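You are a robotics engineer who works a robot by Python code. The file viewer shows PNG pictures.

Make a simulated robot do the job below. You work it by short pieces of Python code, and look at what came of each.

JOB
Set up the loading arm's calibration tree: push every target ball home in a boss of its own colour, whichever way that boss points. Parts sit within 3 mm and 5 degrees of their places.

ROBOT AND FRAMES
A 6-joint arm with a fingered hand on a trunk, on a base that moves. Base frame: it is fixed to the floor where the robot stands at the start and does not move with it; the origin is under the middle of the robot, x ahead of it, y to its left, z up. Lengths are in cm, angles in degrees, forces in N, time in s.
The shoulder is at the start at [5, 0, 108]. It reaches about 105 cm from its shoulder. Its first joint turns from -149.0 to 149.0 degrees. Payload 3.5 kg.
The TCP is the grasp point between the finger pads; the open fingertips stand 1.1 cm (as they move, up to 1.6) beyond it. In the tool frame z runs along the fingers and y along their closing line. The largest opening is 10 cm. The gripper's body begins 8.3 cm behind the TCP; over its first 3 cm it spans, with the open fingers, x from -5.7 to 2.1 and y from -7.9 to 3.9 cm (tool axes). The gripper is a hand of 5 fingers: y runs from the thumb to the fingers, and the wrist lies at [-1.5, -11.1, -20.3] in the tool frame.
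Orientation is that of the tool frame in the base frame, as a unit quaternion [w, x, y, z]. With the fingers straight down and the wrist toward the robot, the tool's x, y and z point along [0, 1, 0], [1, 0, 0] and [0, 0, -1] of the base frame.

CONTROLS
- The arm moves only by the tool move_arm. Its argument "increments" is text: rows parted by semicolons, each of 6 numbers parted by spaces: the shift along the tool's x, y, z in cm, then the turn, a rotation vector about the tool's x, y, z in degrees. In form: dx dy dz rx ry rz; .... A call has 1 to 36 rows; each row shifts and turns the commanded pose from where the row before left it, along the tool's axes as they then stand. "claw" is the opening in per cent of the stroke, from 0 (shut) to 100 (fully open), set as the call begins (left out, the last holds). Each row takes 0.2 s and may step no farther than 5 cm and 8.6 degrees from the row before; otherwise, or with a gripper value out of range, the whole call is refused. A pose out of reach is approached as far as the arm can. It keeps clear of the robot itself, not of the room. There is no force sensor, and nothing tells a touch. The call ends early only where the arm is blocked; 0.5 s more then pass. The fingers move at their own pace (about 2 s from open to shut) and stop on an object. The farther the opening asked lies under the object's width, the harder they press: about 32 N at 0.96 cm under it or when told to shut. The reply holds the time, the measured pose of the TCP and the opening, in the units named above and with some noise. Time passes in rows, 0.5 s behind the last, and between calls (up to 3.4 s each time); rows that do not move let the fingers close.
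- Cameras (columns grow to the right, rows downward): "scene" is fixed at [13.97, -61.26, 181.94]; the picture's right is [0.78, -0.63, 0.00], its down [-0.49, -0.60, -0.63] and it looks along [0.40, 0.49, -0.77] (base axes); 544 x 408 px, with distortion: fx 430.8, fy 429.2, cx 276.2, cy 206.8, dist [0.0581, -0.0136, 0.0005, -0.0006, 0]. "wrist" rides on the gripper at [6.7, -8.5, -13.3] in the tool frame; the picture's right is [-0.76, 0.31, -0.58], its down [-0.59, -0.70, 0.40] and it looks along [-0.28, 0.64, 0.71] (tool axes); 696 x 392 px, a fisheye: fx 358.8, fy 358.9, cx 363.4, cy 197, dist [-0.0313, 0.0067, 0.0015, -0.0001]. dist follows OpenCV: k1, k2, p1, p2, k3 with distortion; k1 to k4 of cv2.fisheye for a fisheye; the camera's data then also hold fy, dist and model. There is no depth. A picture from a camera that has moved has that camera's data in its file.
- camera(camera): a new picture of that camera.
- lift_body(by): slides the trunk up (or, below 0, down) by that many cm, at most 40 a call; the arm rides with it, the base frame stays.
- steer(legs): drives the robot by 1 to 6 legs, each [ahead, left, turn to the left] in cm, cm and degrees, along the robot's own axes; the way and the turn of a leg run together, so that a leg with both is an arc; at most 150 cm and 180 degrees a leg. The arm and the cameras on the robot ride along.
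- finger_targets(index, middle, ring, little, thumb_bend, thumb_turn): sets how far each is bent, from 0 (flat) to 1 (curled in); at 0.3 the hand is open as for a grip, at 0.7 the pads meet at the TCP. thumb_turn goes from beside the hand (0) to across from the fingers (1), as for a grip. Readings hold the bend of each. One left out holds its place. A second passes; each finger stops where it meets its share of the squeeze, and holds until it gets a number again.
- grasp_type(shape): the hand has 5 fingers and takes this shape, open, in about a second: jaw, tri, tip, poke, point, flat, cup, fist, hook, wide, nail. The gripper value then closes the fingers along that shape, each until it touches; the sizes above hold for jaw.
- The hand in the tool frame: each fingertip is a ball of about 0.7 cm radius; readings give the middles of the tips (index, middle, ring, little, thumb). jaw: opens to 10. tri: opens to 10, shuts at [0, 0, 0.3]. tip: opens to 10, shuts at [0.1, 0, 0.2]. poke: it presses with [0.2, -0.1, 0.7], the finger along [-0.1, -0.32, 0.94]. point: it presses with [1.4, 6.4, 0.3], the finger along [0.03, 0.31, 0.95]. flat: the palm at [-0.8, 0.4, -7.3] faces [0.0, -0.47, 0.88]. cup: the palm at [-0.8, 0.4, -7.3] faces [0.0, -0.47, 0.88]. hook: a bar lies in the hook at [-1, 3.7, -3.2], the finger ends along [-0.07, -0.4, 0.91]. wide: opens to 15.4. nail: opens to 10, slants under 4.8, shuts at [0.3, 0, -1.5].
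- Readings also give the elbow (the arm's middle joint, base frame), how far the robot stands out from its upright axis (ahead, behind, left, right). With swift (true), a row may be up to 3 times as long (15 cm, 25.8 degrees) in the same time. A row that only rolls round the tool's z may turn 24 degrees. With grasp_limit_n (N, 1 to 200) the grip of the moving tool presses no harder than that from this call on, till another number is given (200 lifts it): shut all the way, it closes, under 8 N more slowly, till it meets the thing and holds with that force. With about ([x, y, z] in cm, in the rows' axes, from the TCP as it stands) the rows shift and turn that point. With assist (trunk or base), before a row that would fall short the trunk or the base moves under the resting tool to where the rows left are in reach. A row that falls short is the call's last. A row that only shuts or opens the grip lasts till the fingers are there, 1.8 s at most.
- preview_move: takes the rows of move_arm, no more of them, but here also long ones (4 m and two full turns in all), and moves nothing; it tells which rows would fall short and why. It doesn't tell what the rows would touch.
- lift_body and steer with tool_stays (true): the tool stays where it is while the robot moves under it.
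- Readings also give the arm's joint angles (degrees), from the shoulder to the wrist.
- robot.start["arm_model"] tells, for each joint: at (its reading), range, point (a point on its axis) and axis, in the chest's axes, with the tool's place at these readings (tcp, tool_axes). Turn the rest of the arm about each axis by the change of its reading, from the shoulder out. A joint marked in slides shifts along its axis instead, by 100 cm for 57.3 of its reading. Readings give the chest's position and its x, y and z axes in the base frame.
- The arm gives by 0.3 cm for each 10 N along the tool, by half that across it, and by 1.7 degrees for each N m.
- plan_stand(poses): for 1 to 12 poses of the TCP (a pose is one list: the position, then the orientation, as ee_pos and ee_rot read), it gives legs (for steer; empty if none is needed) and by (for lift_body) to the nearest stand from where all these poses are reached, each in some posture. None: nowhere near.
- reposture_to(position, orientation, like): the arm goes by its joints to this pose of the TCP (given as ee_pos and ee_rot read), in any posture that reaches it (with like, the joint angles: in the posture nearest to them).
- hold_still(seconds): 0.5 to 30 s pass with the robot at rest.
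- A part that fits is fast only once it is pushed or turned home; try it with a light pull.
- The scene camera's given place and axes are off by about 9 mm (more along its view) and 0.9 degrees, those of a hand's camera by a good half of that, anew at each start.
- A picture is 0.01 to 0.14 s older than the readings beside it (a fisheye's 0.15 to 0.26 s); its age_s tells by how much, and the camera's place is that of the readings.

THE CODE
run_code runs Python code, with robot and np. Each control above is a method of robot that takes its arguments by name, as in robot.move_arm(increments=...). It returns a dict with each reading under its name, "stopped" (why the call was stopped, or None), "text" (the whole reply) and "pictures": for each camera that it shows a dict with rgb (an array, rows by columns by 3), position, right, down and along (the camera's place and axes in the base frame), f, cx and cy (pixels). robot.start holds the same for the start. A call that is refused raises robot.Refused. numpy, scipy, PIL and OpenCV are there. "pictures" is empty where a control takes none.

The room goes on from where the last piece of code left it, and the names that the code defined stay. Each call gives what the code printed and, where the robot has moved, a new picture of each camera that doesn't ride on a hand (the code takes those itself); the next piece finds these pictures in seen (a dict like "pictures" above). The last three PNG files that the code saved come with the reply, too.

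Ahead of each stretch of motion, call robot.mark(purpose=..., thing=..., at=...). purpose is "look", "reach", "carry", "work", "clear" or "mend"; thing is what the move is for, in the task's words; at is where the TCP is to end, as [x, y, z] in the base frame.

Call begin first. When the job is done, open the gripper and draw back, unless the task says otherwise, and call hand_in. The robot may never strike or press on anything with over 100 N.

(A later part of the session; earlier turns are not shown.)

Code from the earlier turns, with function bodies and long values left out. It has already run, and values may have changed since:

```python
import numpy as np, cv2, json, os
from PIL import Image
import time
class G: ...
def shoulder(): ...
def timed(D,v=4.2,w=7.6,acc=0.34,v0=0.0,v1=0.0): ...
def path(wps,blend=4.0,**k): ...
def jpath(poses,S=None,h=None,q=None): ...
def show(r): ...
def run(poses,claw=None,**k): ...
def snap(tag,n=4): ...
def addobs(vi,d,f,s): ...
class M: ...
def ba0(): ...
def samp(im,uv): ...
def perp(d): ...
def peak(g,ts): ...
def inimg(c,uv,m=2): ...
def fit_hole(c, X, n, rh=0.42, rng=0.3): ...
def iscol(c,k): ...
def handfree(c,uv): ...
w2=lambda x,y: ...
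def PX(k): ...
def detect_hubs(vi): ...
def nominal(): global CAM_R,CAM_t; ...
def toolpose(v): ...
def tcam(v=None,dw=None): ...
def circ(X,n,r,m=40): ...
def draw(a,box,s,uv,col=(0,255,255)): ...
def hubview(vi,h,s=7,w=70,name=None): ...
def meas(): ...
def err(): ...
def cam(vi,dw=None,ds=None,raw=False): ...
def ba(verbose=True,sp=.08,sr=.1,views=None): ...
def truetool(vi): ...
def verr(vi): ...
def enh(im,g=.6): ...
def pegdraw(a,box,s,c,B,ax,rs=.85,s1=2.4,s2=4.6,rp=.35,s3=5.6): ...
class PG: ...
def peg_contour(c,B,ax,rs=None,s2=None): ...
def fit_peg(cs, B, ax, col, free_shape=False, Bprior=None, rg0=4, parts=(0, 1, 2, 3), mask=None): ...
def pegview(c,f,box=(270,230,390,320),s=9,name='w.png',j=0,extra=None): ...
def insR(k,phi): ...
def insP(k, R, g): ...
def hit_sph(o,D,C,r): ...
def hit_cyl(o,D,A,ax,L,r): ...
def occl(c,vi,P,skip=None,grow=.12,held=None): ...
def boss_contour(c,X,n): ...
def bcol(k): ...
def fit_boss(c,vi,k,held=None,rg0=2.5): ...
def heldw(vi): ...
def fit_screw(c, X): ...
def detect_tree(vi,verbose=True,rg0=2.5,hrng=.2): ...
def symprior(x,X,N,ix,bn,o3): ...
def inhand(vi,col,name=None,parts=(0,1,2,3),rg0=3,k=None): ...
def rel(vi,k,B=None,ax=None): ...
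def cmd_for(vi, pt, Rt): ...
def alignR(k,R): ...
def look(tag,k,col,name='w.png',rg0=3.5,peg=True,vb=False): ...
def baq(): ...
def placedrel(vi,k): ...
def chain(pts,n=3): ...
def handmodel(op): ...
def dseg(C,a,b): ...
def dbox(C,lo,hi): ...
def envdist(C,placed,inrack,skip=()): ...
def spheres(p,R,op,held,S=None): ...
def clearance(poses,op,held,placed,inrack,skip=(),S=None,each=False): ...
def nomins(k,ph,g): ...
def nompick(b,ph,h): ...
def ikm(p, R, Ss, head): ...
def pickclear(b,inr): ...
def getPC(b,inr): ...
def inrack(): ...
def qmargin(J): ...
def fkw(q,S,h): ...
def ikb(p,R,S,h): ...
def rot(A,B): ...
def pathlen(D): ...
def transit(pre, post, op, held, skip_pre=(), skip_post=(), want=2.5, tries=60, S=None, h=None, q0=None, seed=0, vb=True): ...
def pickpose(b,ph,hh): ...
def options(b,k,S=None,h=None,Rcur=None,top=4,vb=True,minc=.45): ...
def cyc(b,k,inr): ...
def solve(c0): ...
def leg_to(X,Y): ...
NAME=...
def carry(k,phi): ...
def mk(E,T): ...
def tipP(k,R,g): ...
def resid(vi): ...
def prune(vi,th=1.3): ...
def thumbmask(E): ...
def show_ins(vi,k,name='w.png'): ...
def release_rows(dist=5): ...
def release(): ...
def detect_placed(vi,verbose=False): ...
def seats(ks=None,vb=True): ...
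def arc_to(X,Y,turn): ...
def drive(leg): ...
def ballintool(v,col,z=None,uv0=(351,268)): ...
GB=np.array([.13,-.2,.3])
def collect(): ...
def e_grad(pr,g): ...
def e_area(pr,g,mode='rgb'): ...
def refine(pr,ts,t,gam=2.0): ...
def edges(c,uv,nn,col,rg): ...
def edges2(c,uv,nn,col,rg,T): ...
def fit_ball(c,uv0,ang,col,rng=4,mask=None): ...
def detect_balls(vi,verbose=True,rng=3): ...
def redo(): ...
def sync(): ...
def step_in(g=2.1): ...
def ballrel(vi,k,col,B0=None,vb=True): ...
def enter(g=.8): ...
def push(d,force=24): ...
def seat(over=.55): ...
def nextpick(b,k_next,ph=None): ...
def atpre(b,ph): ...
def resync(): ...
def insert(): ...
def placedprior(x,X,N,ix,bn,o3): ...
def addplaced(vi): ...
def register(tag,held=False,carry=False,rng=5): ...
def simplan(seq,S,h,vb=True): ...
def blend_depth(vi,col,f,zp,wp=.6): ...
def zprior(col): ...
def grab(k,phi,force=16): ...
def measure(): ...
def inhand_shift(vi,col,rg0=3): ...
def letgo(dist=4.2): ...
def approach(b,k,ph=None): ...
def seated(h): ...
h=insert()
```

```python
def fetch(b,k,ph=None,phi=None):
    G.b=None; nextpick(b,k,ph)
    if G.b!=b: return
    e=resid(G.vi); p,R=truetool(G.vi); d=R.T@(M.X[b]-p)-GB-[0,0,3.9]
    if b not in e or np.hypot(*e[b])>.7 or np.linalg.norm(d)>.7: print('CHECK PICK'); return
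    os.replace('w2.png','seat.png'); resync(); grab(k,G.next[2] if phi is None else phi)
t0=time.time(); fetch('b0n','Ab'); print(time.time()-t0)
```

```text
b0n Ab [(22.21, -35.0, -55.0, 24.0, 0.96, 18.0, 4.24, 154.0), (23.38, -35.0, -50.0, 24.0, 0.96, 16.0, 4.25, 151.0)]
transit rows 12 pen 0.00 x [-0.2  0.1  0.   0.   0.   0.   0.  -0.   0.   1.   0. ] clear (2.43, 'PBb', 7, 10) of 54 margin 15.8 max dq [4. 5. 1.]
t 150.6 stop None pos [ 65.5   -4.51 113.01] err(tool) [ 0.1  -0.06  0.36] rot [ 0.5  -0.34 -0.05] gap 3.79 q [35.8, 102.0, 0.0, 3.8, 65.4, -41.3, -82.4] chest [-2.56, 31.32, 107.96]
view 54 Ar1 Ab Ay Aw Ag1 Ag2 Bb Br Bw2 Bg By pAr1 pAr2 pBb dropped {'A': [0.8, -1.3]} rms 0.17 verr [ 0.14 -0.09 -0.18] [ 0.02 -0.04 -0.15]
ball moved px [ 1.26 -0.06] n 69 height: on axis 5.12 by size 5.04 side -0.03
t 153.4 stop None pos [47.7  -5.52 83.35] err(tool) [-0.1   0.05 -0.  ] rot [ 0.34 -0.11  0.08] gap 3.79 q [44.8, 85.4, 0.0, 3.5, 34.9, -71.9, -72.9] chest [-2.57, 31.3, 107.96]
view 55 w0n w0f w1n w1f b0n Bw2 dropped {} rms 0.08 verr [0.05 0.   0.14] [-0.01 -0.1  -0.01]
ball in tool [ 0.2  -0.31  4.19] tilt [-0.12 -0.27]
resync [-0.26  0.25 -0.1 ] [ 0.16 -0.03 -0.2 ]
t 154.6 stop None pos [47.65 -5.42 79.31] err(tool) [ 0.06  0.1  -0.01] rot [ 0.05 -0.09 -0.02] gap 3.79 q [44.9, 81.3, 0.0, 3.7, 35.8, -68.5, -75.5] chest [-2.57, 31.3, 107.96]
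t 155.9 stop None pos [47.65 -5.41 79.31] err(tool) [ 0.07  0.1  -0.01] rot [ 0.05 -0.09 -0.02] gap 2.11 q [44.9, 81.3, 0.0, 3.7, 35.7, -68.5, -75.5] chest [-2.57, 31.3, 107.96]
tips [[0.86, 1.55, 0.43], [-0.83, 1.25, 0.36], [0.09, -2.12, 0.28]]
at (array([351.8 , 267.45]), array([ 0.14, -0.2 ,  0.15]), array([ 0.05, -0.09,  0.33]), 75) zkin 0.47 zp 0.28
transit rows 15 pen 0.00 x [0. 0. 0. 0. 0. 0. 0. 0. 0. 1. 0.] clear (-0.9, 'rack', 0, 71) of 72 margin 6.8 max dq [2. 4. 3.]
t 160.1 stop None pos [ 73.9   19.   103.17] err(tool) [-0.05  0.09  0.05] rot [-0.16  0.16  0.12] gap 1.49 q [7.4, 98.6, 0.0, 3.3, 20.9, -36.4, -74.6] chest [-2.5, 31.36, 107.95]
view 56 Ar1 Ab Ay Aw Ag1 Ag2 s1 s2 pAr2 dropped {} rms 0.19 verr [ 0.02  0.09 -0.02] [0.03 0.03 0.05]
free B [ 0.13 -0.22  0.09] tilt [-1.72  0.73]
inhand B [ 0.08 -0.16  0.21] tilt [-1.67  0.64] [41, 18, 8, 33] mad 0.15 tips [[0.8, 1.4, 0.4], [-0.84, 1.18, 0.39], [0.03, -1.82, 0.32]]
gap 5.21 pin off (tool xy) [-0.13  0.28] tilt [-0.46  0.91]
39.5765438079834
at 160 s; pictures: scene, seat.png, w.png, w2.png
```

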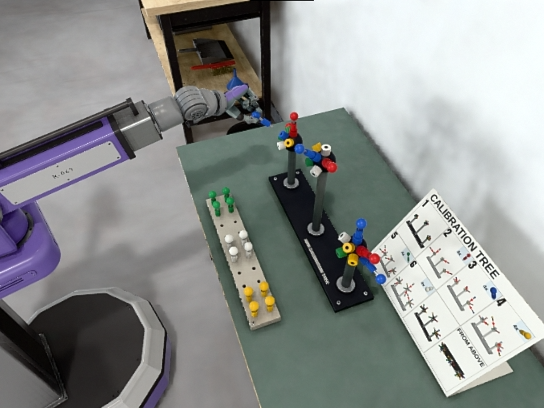

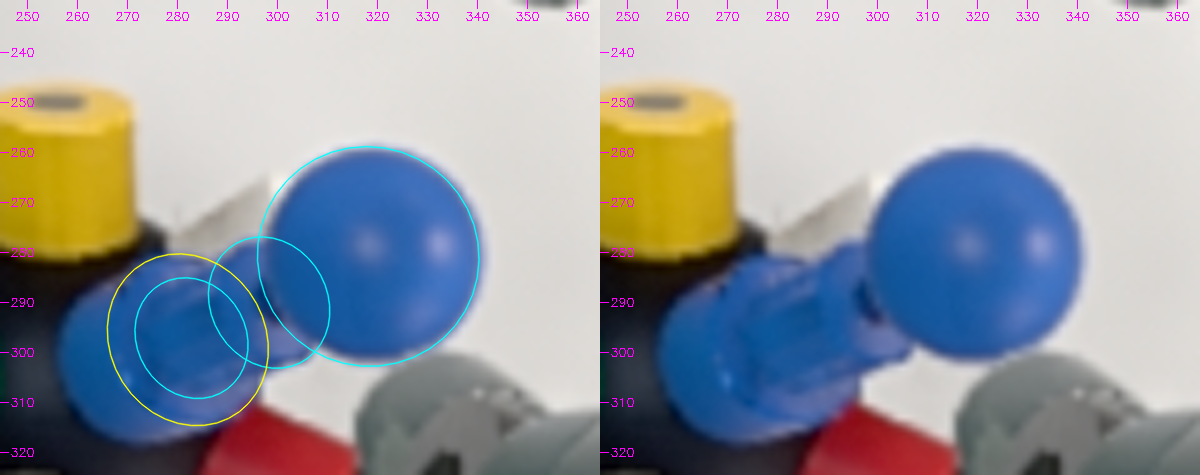

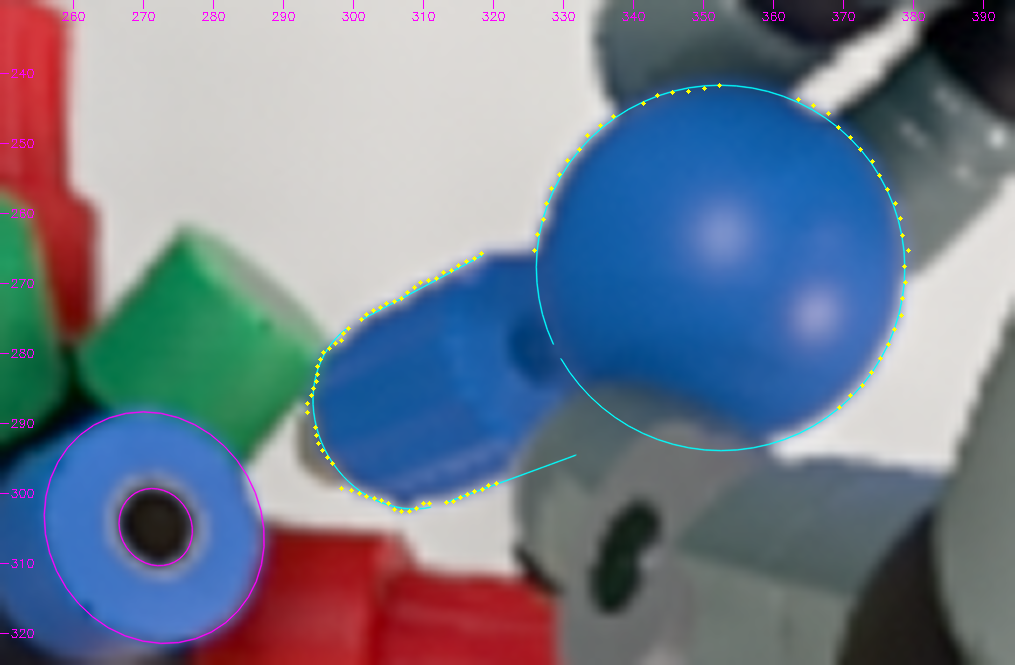

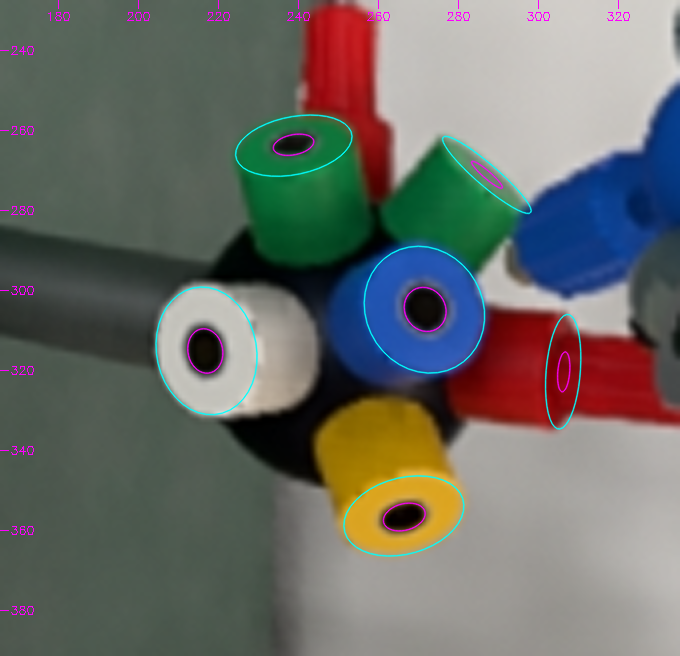

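```python
h=insert(); print('seated',seated(h))
S,hd=shoulder(); res=[]
for bs in[('y0f','y0n','y1f','y1n'),('y0f','y1f','y0n','y1n'),('y0n','y0f','y1n','y1f'),('y1f','y0f','y1n','y0n')]:
    for ks in[('Ay','By','Cy2','Cy1'),('By','Ay','Cy2','Cy1'),('Ay','By','Cy1','Cy2')]:
        sq=list(zip(bs,ks)); res.append((simplan(sq,S,hd,vb=False),sq))
res.sort(); simplan(res[0][1],S,hd); simplan(res[1][1],S,hd)
```

```text
gap 5.21 pin off (tool xy) [-0.13  0.28] tilt [-0.46  0.91]
t 161.4 stop None pos [ 75.55  17.47 101.12] err(tool) [-0.14  0.12 -0.03] rot [-0.24 -0.14 -0.07] gap 1.49 q [8.3, 96.4, 0.0, 4.4, 22.1, -35.2, -76.4] chest [-2.49, 31.35, 107.95]
view 57 Ab Ay Aw Ag1 Ag2 s1 s2 pAr2 dropped {} rms 0.15 verr [-0.02  0.05  0.13] [0.03 0.04 0.04]
shift [-0.    0.    0.19] n [44, 18, 0]
gap 2.20 pin off (tool xy) [-0.11 -0.02] tilt [-0.17  0.02]
gap 2.20 pin off (tool xy) [-0.11 -0.02] tilt [-0.17  0.02]
t 162.7 stop None pos [ 76.14  16.87 100.07] err(tool) [-0.05 -0.05 -0.1 ] rot [-0.23 -0.18 -0.02] gap 1.48 q [8.7, 95.2, 0.0, 4.8, 23.4, -34.3, -77.9] chest [-2.49, 31.36, 107.95]
view 58 Ab Ay Aw Ag2 s1 s2 pAr2 dropped {} rms 0.15 verr [ 0.03 -0.06  0.15] [ 0.03 -0.06 -0.03]
gap 0.72 pin off (tool xy) [ 0.06 -0.05] tilt [-0.24  0.06]
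ball moved px [0.   0.23] n 49 height: on axis 5.49 by size 5.71 side 0.02
t 163.9 stop None pos [76.72 16.47 99.56] err(tool) [-0.11  0.02 -0.41] rot [-0.47 -0.03  0.21] gap 1.35 q [9.0, 94.5, 0.0, 5.1, 24.3, -33.7, -78.8] chest [-2.58, 31.38, 107.92]
give [-0.06  0.07 -0.31] tips [[0.93, 1.32, 0.27], [-0.86, 1.35, 0.36], [-0.19, -1.68, 0.23]]
view 59 Ab Ay Aw Ag2 s1 s2 pAr2 dropped {} rms 0.17 verr [ 0.06 -0.02  0.02] [ 0.01  0.02 -0.01]
gap -0.08 pin off (tool xy) [ 0.01 -0.03] tilt [-0.24  0.06]
ball moved px [ 2.24 -1.65] n 46 height: on axis 4.96 by size 5.02 side 0.04
seated True
156 y1f>Ay 45/50 m34/18 c0.8/3.6 t126; y0f>By 50/50 m27/38 c1.1/4.0 t164; y1n>Cy1 50/55 m19/18 c1.1/3.8 t151; y0n>Cy2 55/55 m12/13 c3.7/3.7 t228
178 y0f>Ay 40/50 m26/18 c0.6/3.6 t122; y0n>By 30/30 m10/38 c1.0/4.5 t168; y1f>Cy1 50/55 m35/18 c1.1/3.8 t154; y1n>Cy2 55/55 m20/13 c3.7/3.7 t228
at 164 s; pictures: scene, w.png, w2.png
```

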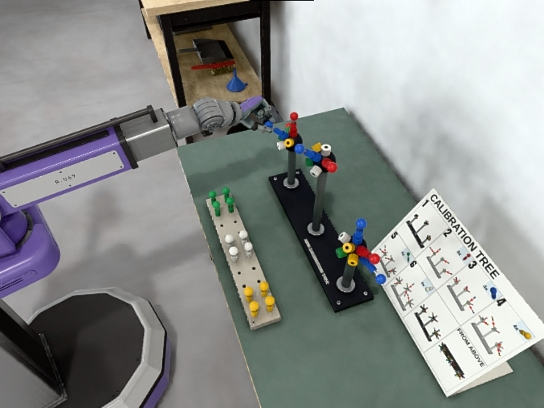

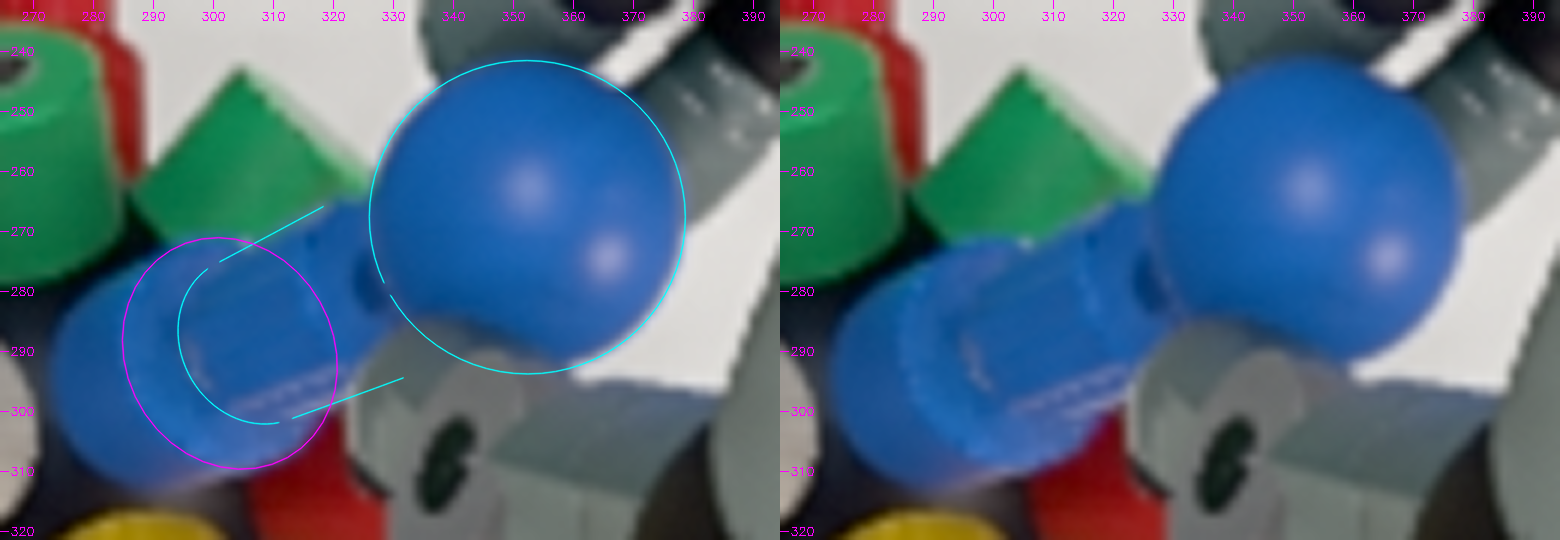

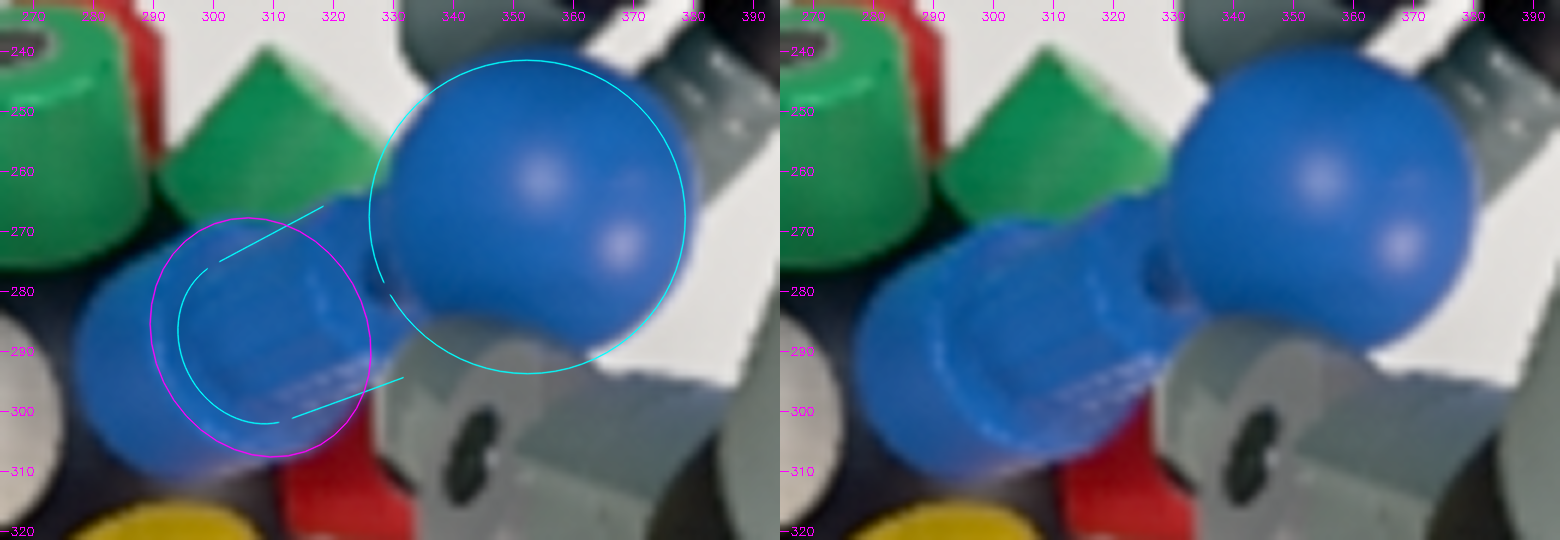

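```python
fetch('y1f','Ay')
```

```text
y1f Ay [(41.14, -40.0, -45.0, 31.0, 0.71, 46.0, 2.7, 159.0), (41.21, -40.0, -40.0, 31.0, 0.71, 44.0, 2.64, 159.0)]
transit rows 16 pen 0.00 x [-2.2 -0.1  2.3 -1.  -1.4  0.2  0.   0.   0.   1.   0. ] clear (2.22, 'PAb', 0, 10) of 78 margin 15.1 max dq [2. 5. 1.]
t 166.8 stop None pos [ 74.58  18.16 102.02] err(tool) [-0.16  0.    0.11] rot [-0.33 -0.09 -0.02] gap 3.75 q [7.7, 97.5, 0.0, 3.7, 20.7, -36.0, -74.7] chest [-2.61, 31.38, 108.0]
view 60 Ab Ay Aw Ag2 s1 s2 pAr2 pAb dropped {} rms 0.14 verr [ 0.04 -0.1  -0.01] [ 0.02 -0.04 -0.05]
ball moved px [ 0.87 -0.67] n 68 height: on axis 5.12 by size 5.01 side 0.01
t 171.1 stop None pos [ 47.01 -19.82  83.2 ] err(tool) [ 0.13 -0.13  0.14] rot [-0.06 -0.09  0.06] gap 3.76 q [53.6, 86.3, 0.0, 10.5, 37.0, -80.7, -83.9] chest [-2.57, 31.33, 107.96]
view 61 w1n w1f y0n y0f y1n y1f Cw Cy1 Cg dropped {} rms 0.17 verr [-0.06  0.04 -0.  ] [0.   0.03 0.06]
ball in tool [ 0.12 -0.2   4.21] tilt [0.03 0.16]
resync [-0.01 -0.03  0.02] [0.07 0.01 0.01]
t 172.5 stop None pos [ 47.1  -19.95  79.44] err(tool) [ 0.02 -0.18 -0.  ] rot [-0.04 -0.08  0.07] gap 3.76 q [53.7, 82.9, 0.0, 10.8, 37.3, -78.1, -86.0] chest [-2.57, 31.33, 107.96]
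t 173.8 stop None pos [ 47.12 -19.92  79.46] err(tool) [ 0.04 -0.15 -0.02] rot [-0.04 -0.08  0.07] gap 1.91 q [53.6, 82.9, 0.0, 10.8, 37.3, -78.1, -86.0] chest [-2.57, 31.33, 107.96]
tips [[0.98, 1.36, 0.37], [-0.84, 1.28, 0.37], [-0.06, -2.25, 0.41]]
at (array([350.4 , 267.46]), array([ 0.19, -0.23,  0.17]), array([ 0.12, -0.13,  0.33]), 70) zkin 0.22 zp 0.19
transit rows 15 pen 0.00 x [-4.1  1.4  2.2  0.   0.   0.   0.   0.   0.   1.   1. ] clear (-0.76, 'rack', 0, 71) of 68 margin 31.6 max dq [7. 3. 2.]
t 178.1 stop None pos [ 71.24   6.5  101.76] err(tool) [ 0.04 -0.06 -0.19] rot [-0.08 -0.02 -0.05] gap 1.61 q [31.9, 86.5, 0.0, 7.6, 94.2, -63.8, -95.2] chest [-2.51, 31.37, 108.02]
view 62 Ar1 Ab Ay Aw Ag2 A pAr1 pAr2 pAb dropped {} rms 0.31 verr [0.02 0.04 0.13] [ 0.03 -0.07  0.  ]
free B [ 0.15 -0.35  0.08] tilt [-1.39  1.3 ]
inhand B [ 0.12 -0.31  0.14] tilt [-1.45  1.32] [43, 15, 9, 28] mad 0.18 tips [[0.89, 1.24, 0.32], [-0.92, 1.15, 0.34], [-0.07, -1.99, 0.34]]
gap 5.16 pin off (tool xy) [0.01 0.06] tilt [-0.27  1.38]
at 178 s; pictures: scene, seat.png, w.png, w2.png
```

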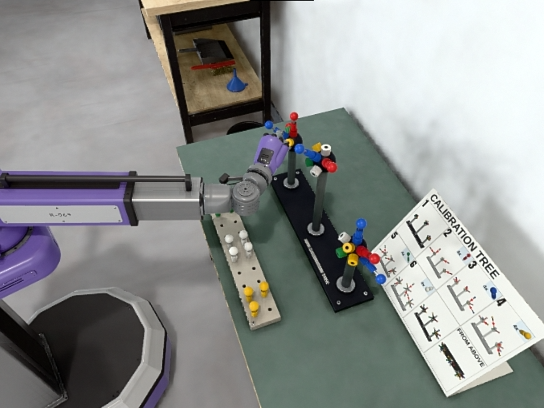

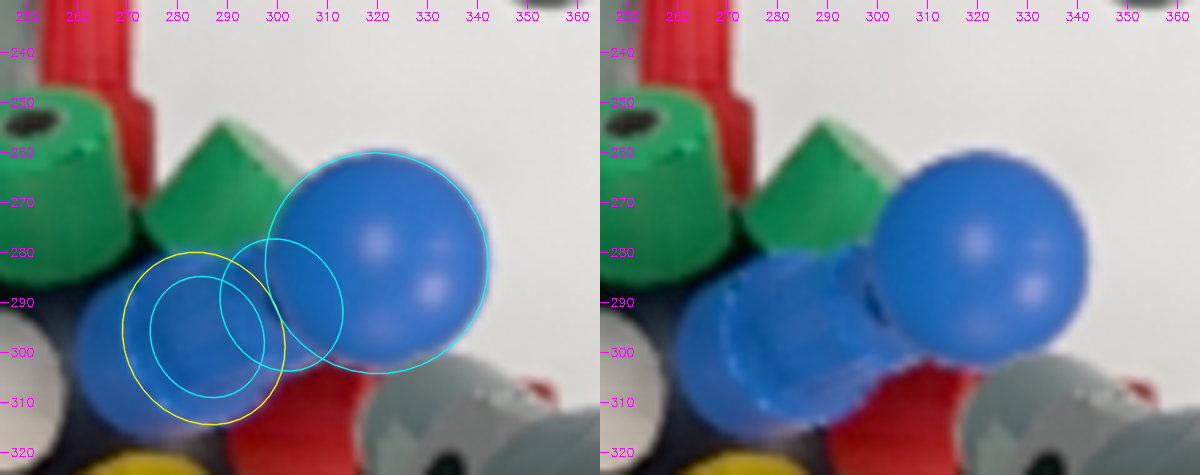

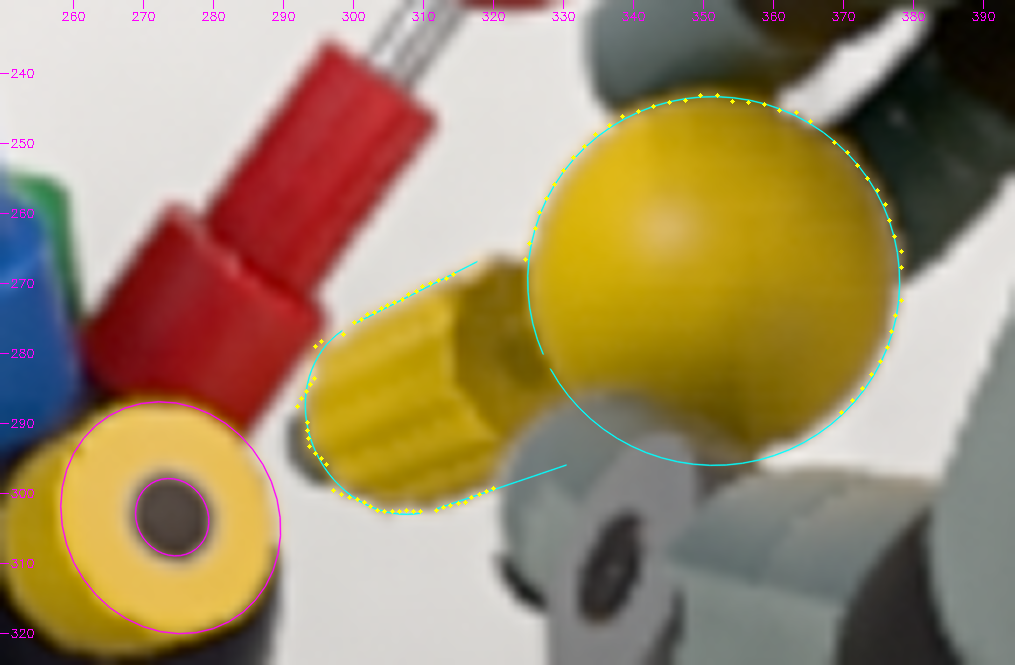

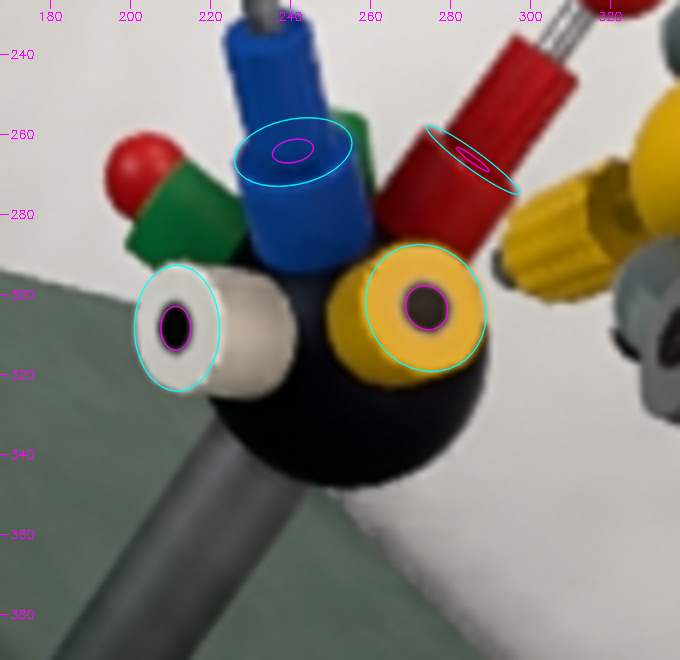

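```python
h=insert(); print('seated',seated(h))
```

```text
gap 5.16 pin off (tool xy) [0.01 0.06] tilt [-0.27  1.38]
t 179.3 stop None pos [73.63  7.62 99.96] err(tool) [ 0.06 -0.11 -0.06] rot [-0.03 -0.02  0.05] gap 1.62 q [29.9, 85.5, 0.0, 8.3, 93.2, -61.7, -95.5] chest [-2.5, 31.37, 108.02]
view 63 Ay Aw Ag2 pAr2 pAb dropped {'Ab': [-0.4, -1.3]} rms 0.18 verr [-0.08  0.02  0.07] [ 0.   -0.    0.04]
shift [-0.04  0.    0.23] n [41, 11, 8]
gap 2.21 pin off (tool xy) [-0.09 -0.07] tilt [-0.06 -0.1 ]
gap 2.21 pin off (tool xy) [-0.09 -0.07] tilt [-0.06 -0.1 ]
t 180.5 stop None pos [74.73  8.06 99.2 ] err(tool) [-0.11 -0.12 -0.07] rot [-0.03 -0.02  0.05] gap 1.62 q [28.9, 84.9, 0.0, 8.7, 93.7, -60.7, -96.2] chest [-2.5, 31.37, 108.02]
view 64 Ar1 Ay Aw Ag2 pAb dropped {'Ab': [-0.3, -1.3]} rms 0.36 verr [-0.07  0.09  0.11] [-0.01 -0.04  0.06]
gap 0.73 pin off (tool xy) [-0.06 -0.01] tilt [-0.03 -0.17]
ball moved px [ 0.06 -0.43] n 52 height: on axis 5.71 by size 5.67 side -0.02
t 181.8 stop None pos [75.17  8.45 98.77] err(tool) [ 0.07 -0.16 -0.54] rot [-0.12  0.04  0.08] gap 1.4 q [28.3, 84.5, 0.0, 8.9, 94.0, -60.2, -96.8] chest [-2.63, 31.29, 108.03]
give [ 0.17 -0.04 -0.47] tips [[0.85, 1.24, 0.34], [-0.96, 1.05, 0.33], [-0.05, -1.88, 0.34]]
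view 65 Ab Ay Aw Ag2 pAr2 pAb dropped {} rms 0.44 verr [0.03 0.05 0.02] [-0.02 -0.01  0.02]
gap 0.07 pin off (tool xy) [-0.03 -0.01] tilt [-0.05 -0.08]
ball moved px [ 0.96 -0.53] n 48 height: on axis 5.07 by size 5.07 side -0.02
seated True
at 182 s; pictures: scene, w.png, w2.png
```

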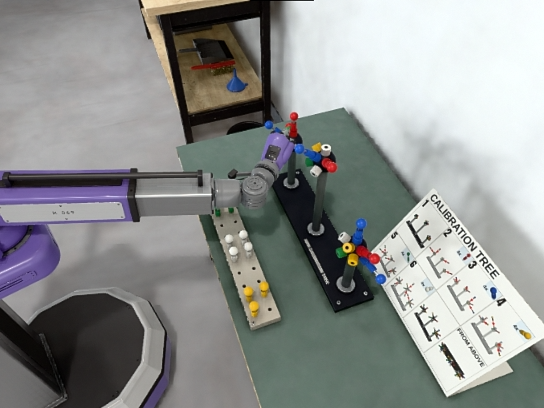

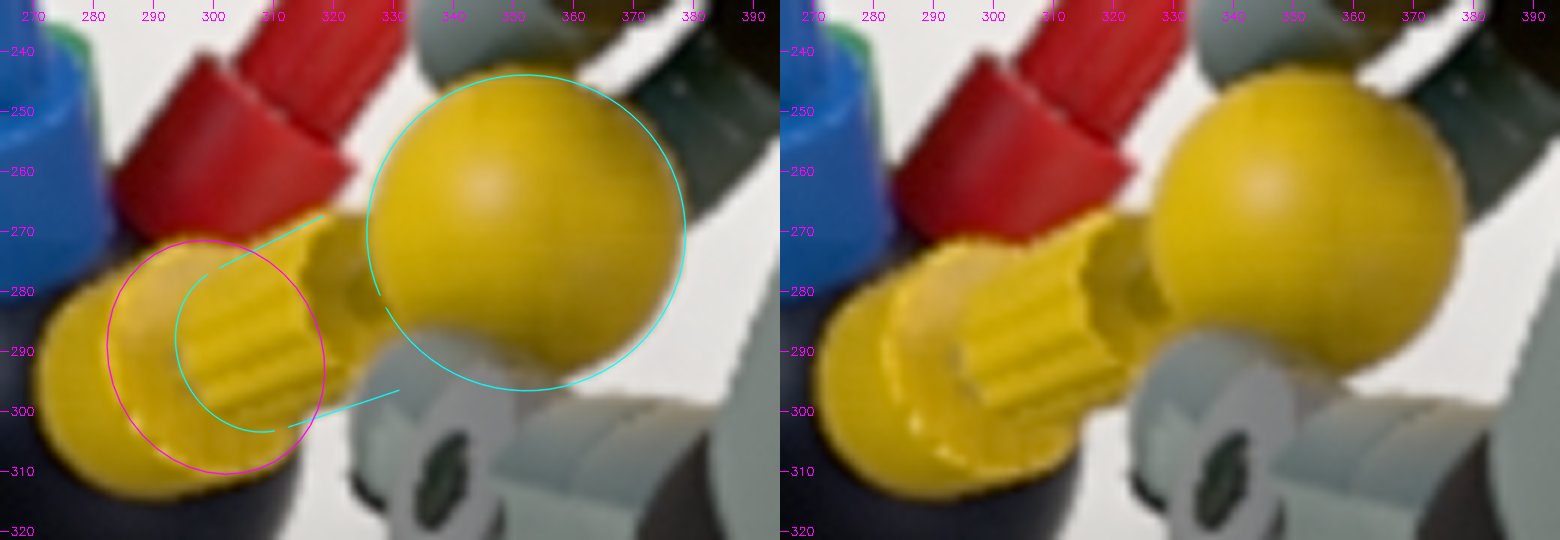

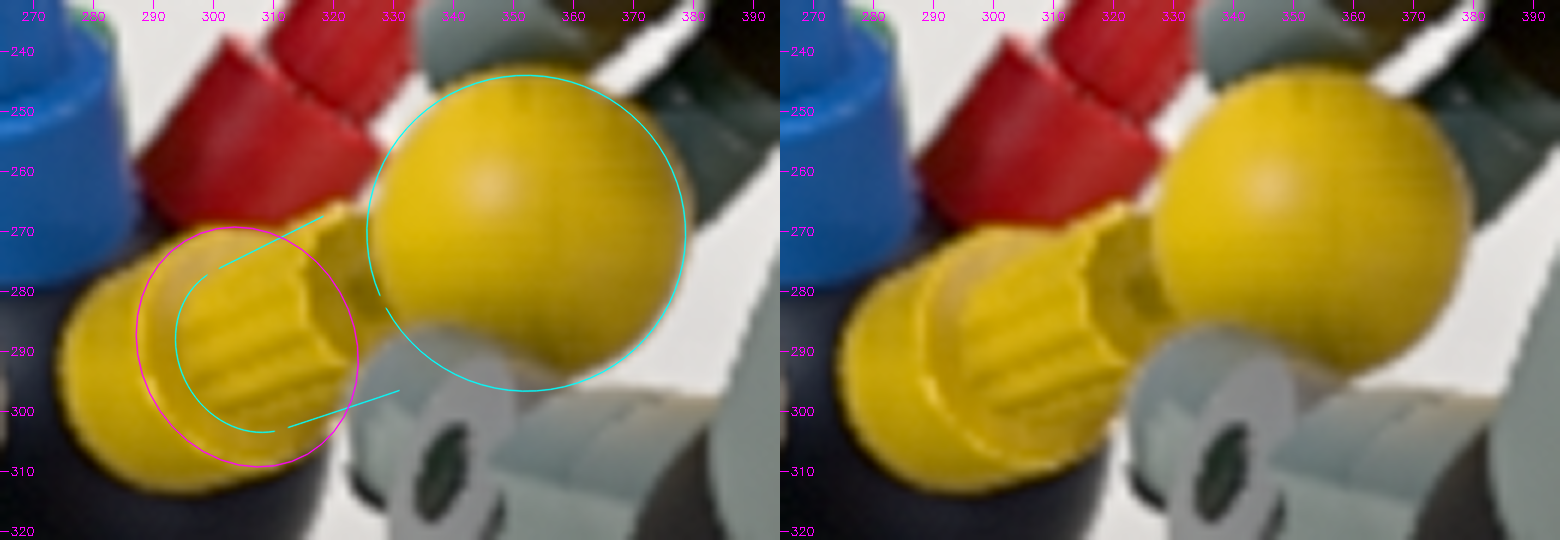

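```python
fetch('y0f','By')
```

```text
y0f By [(31.21, -50.0, -50.0, 27.0, 0.9, 29.0, 4.28, 163.0), (31.63, -50.0, -55.0, 27.0, 0.9, 29.0, 4.31, 164.0)]
transit rows 13 pen 0.00 x [-2.1  0.3  0.6  0.   0.   0.   0.   0.   0.   1.   1. ] clear (2.04, 'PAy', 0, 20) of 57 margin 28.7 max dq [6. 3. 1.]
t 184.8 stop None pos [ 72.56   7.1  101.03] err(tool) [-0.04  0.02 -0.05] rot [-0.03 -0.02  0.05] gap 3.84 q [30.8, 86.4, 0.0, 8.0, 92.7, -62.5, -94.4] chest [-2.63, 31.42, 108.02]
view 66 Ay Aw Ag2 pAr1 pAr2 pAb pAy dropped {'Ab': [-0.4, -1.2]} rms 0.28 verr [ 0.02 -0.04  0.03] [-0.03 -0.   -0.02]
ball moved px [0.63 0.03] n 64 height: on axis 5.06 by size 5.02 side -0.01
t 188.4 stop None pos [ 48.66 -15.52  83.32] err(tool) [ 0.04 -0.08  0.03] rot [-0.19  0.37  0.07] gap 3.87 q [50.5, 86.2, 0.0, 10.2, 37.3, -85.0, -89.4] chest [-2.66, 31.37, 108.02]
view 67 w0n w0f w1n w1f y0n y0f dropped {} rms 0.08 verr [-0.05 -0.01 -0.15] [-0.04  0.06 -0.04]
ball in tool [ 0.14 -0.14  4.16] tilt [0.31 0.19]
resync [ 0.01 -0.01 -0.02] [-0.06 -0.01  0.01]
t 189.5 stop None pos [ 48.78 -15.57  79.54] err(tool) [-0.12 -0.03 -0.05] rot [-0.23  0.27  0.05] gap 3.87 q [50.4, 82.8, 0.0, 10.4, 37.6, -82.3, -91.4] chest [-2.66, 31.37, 108.02]
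t 191.0 stop None pos [ 48.77 -15.55  79.55] err(tool) [-0.1  -0.03 -0.06] rot [-0.13  0.21  0.05] gap 1.87 q [50.4, 82.8, 0.0, 10.4, 37.6, -82.3, -91.4] chest [-2.66, 31.37, 108.02]
tips [[0.85, 1.56, 0.41], [-0.86, 1.35, 0.47], [0.06, -1.81, 0.22]]
at (array([347.61, 271.68]), array([ 0.12, -0.32,  0.46]), array([ 0.18, -0.4 ,  0.33]), 62) zkin 0.13 zp 0.27
transit rows 16 pen 0.00 x [-1.9  0.  -3.8  0.5 -0.1  0.9  0.  -0.  -0.   0.   0. ] clear (-0.71, 'rack', 0, 71) of 77 margin 28.5 max dq [7. 4. 4.]
t 195.5 stop None pos [ 76.61   4.28 112.53] err(tool) [-0.    0.16  0.03] rot [-0.27  0.2  -0.04] gap 1.73 q [7.7, 108.5, 0.0, 13.9, -22.3, -74.5, -58.2] chest [-2.59, 31.46, 108.02]
view 68 Ar1 Ab Ay Aw Bw1 Bb Bg By Cw Cg C pAr1 pAy dropped {} rms 0.33 verr [-0.04  0.07 -0.03] [-0.03  0.02  0.02]
free B [ 0.2  -0.09  0.17] tilt [-0.49 -2.08]
inhand B [ 0.18 -0.06  0.23] tilt [-0.45 -2.15] [47, 18, 9, 35] mad 0.16 tips [[0.89, 1.38, 0.44], [-0.96, 1.31, 0.4], [-0.01, -1.78, 0.37]]
gap 5.07 pin off (tool xy) [0.18 0.04] tilt [ 0.97 -1.83]
at 196 s; pictures: scene, seat.png, w.png, w2.png
```

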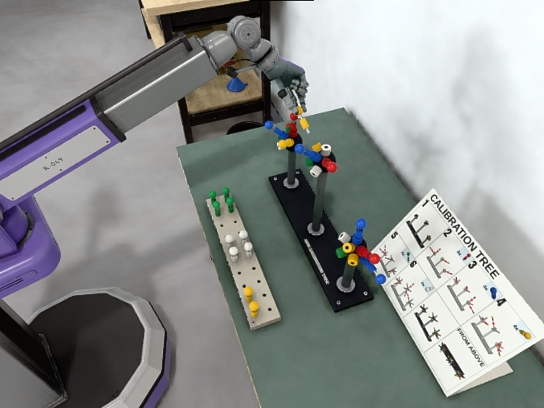

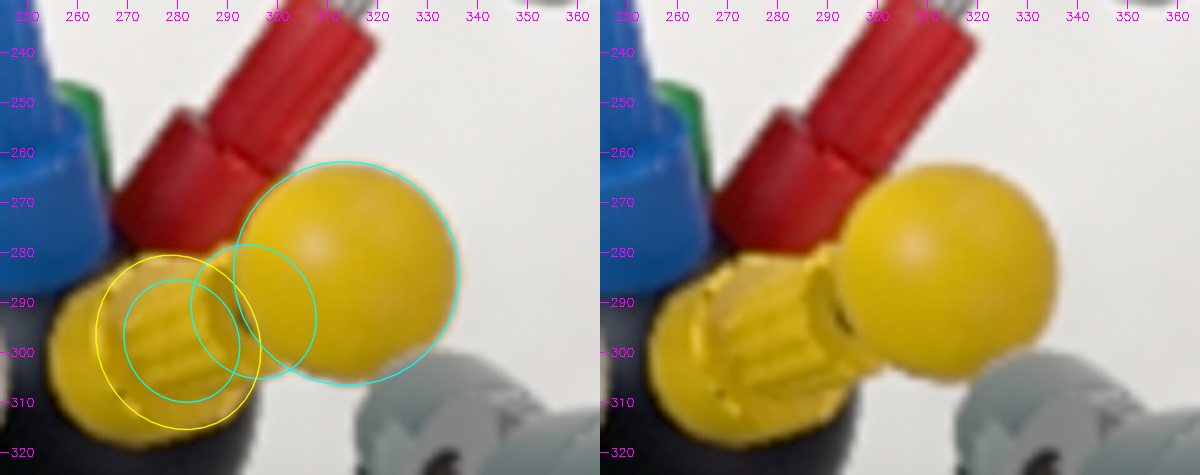

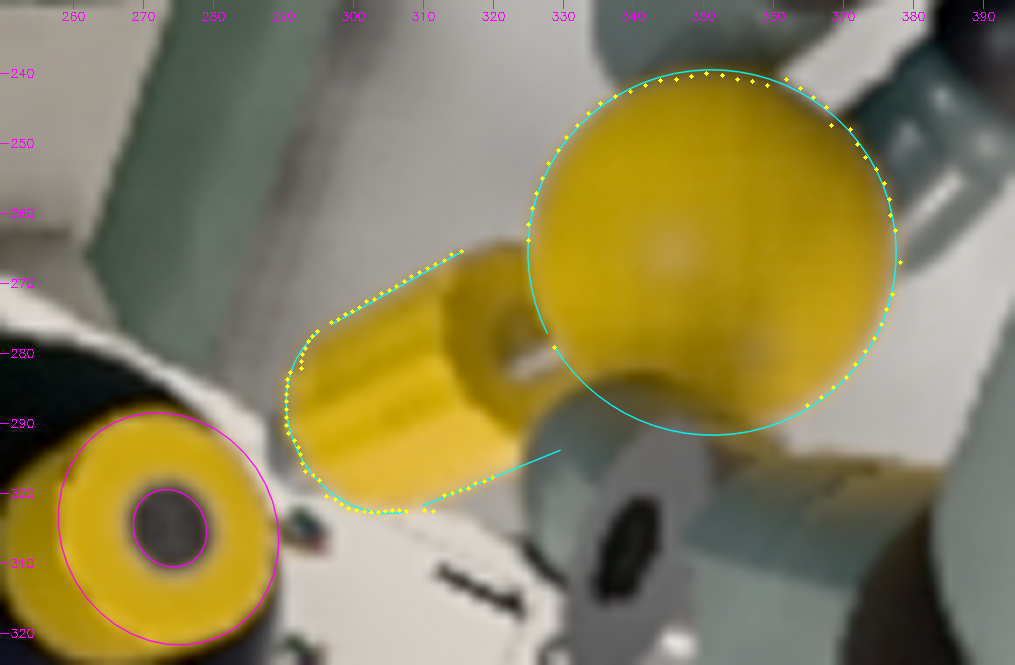

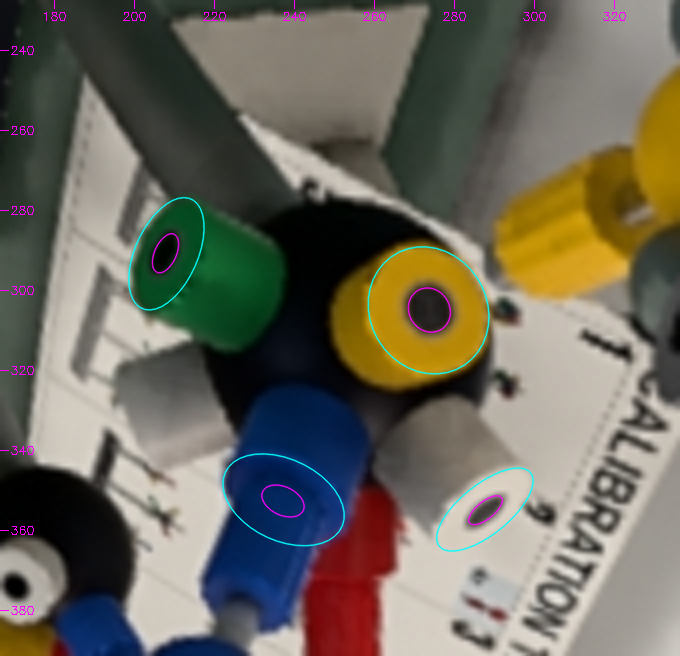

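```python
def sheet(names,out='cycle.png'):
    ims=[np.array(Image.open(n).convert('RGB')) for n in names]; W=1500; rows=[]
    def fit(a,h): return cv2.resize(a,(int(a.shape[1]*h/a.shape[0]),h),interpolation=cv2.INTER_AREA)
    top=np.hstack([fit(ims[0][:,:ims[0].shape[1]//2],380),fit(ims[1],380)]); bot=np.hstack([fit(ims[2],560),fit(ims[3],560)]); W=max(top.shape[1],bot.shape[1])
    pad=lambda a:np.pad(a,((0,0),(0,W-a.shape[1]),(0,0)))
    for n in names: os.remove(n)
    Image.fromarray(np.vstack([pad(top),pad(bot)])).save(out)
def cycle(b,k,ph=None,phi=None):
    h=insert(); print('seated',seated(h))
    if not seated(h): return
    os.replace('w2.png','push.png'); print('-----'); fetch(b,k,ph,phi)
    if G.k==k: sheet(['push.png','seat.png','w.png','w2.png'])
cycle('y1n','Cy1')
```

```text
gap 5.07 pin off (tool xy) [0.18 0.04] tilt [ 0.97 -1.83]
t 196.7 stop None pos [ 76.13   1.66 111.12] err(tool) [-0.07 -0.06  0.04] rot [-0.13 -0.02  0.14] gap 1.73 q [10.1, 107.4, 0.0, 13.4, -19.9, -70.8, -60.9] chest [-2.59, 31.46, 108.02]
view 69 Ar1 Ay Bw1 Bb Bg By Cw Cg C pAr1 pAy dropped {} rms 0.33 verr [ 0.14 -0.02 -0.03] [-0.06  0.05  0.03]
shift [-0.   -0.    0.14] n [48, 18, 9]
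gap 2.09 pin off (tool xy) [-0.14 -0.  ] tilt [-0.22 -0.09]
gap 2.09 pin off (tool xy) [-0.14 -0.  ] tilt [-0.22 -0.09]
t 198.1 stop None pos [ 76.04   0.71 110.13] err(tool) [0.01 0.07 0.1 ] rot [-0.25 -0.13  0.04] gap 1.7 q [11.0, 106.7, 0.0, 13.3, -19.4, -69.8, -61.5] chest [-2.59, 31.45, 108.02]
view 70 Ay Bb Bg Cw Cg C pAy dropped {'By': [-1.5, 0.4]} rms 0.32 verr [-0.1   0.09 -0.03] [0.01 0.01 0.06]
gap 0.75 pin off (tool xy) [ 0.04 -0.04] tilt [-0.24 -0.07]
ball moved px [-0.07 -0.06] n 48 height: on axis 5.57 by size 5.72 side 0.04
t 199.4 stop None pos [ 76.21  -0.03 109.84] err(tool) [-0.26  0.16 -0.34] rot [-0.38 -0.05  0.36] gap 1.6 q [11.6, 106.3, 0.0, 13.3, -19.1, -69.0, -61.9] chest [-2.54, 31.45, 108.0]
give [-0.28  0.09 -0.44] tips [[0.89, 1.38, 0.44], [-0.7, 1.27, 0.33], [0.11, -1.71, 0.3]]
view 71 Bb Bg Cw Cg C pAy dropped {'By': [-1.4, 0.4]} rms 0.20 verr [-0.04 -0.03 -0.1 ] [ 0.06 -0.    0.01]
gap 0.01 pin off (tool xy) [-0.02  0.02] tilt [-0.39  0.01]
ball moved px [ 0.64 -1.42] n 48 height: on axis 5.00 by size 5.03 side 0.07
seated True
-----
y1n Cy1 [(19.63, -35.0, -35.0, 33.0, 0.96, 30.0, 3.12, 152.0), (20.12, -35.0, -40.0, 33.0, 0.96, 27.0, 3.12, 152.0)]
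transit rows 17 pen 0.00 x [-4.2  7.7 -0.9  0.8  1.1 -0.9 -0.   0.  -0.   0.   0. ] clear (2.35, 'PBy', 0, 20) of 79 margin 18.7 max dq [6. 2. 4.]
t 202.3 stop None pos [ 76.21   3.13 111.99] err(tool) [-0.08 -0.    0.04] rot [-0.27 -0.06  0.21] gap 3.98 q [8.9, 108.1, 0.0, 13.4, -20.5, -71.9, -60.1] chest [-2.58, 31.4, 107.97]
view 72 Ar1 Ay Aw Bw1 Bb Bg By Cw Cg C pAr1 pAy pBy dropped {} rms 0.43 verr [-0.    0.01  0.07] [-0.05  0.04  0.04]
ball moved px [ 0.22 -0.7 ] n 64 height: on axis 5.05 by size 5.13 side 0.03
t 206.9 stop None pos [ 43.25 -18.57  83.24] err(tool) [-0.16  0.13  0.12] rot [ 0.   -0.   -0.17] gap 3.98 q [55.9, 85.9, 0.0, 8.2, 36.7, -79.0, -82.2] chest [-2.66, 31.37, 107.99]
view 73 w1n w1f y0n y1n Cw Cy1 Cg Cy2 C dropped {} rms 0.21 verr [ 0.05  0.05 -0.09] [0.03 0.04 0.05]
ball in tool [ 0.22 -0.36  4.12] tilt [-0.   -0.02]
resync [ 0.04 -0.01  0.01] [ 0.02 -0.01  0.01]
t 208.0 stop None pos [ 43.   -18.45  79.35] err(tool) [-0.05  0.05  0.19] rot [ 0.02 -0.03 -0.16] gap 3.98 q [56.1, 82.5, 0.0, 8.3, 37.2, -76.4, -84.5] chest [-2.66, 31.37, 107.99]
t 209.9 stop None pos [ 43.   -18.45  79.38] err(tool) [-0.05  0.05  0.16] rot [ 0.02 -0.03 -0.16] gap 1.71 q [56.1, 82.5, 0.0, 8.3, 37.2, -76.4, -84.5] chest [-2.66, 31.37, 107.99]
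tips [[0.92, 1.31, 0.38], [-0.77, 1.41, 0.45], [-0.1, -1.85, 0.3]]
at (array([347.51, 271.41]), array([ 0.11, -0.28,  0.5 ]), array([ 0.19, -0.38,  0.33]), 74) zkin 0.25 zp 0.37
transit rows 12 pen 0.00 x [0. 0. 0. 0. 0. 0. 0. 0. 0. 0. 0.] clear (-0.66, 'rack', 0, 71) of 54 margin 33.0 max dq [7. 2. 3.]
t 213.0 stop None pos [ 57.51 -27.88 103.1 ] err(tool) [0.05 0.03 0.23] rot [ 0.15  0.12 -0.04] gap 1.71 q [58.0, 91.0, 0.0, 13.8, 83.3, -73.8, -98.0] chest [-2.65, 31.34, 107.99]
view 74 Ar1 Ay Aw Bb Br Bw2 Bg Cw Cb1 Cy1 Cr Cg Cy2 A pBr pAy dropped {} rms 0.23 verr [-0.03 -0.05  0.09] [ 0.12 -0.06  0.08]
free B [ 0.   -0.1   0.23] tilt [-0.15 -0.54]
inhand B [-0.04 -0.04  0.32] tilt [-0.07 -0.64] [44, 5, 8, 33] mad 0.15 tips [[0.92, 1.31, 0.38], [-0.93, 1.42, 0.36], [-0.1, -1.85, 0.3]]
gap 4.98 pin off (tool xy) [-0.11  0.12] tilt [ 1.25 -0.66]
at 213 s; pictures: scene, cycle.png
```

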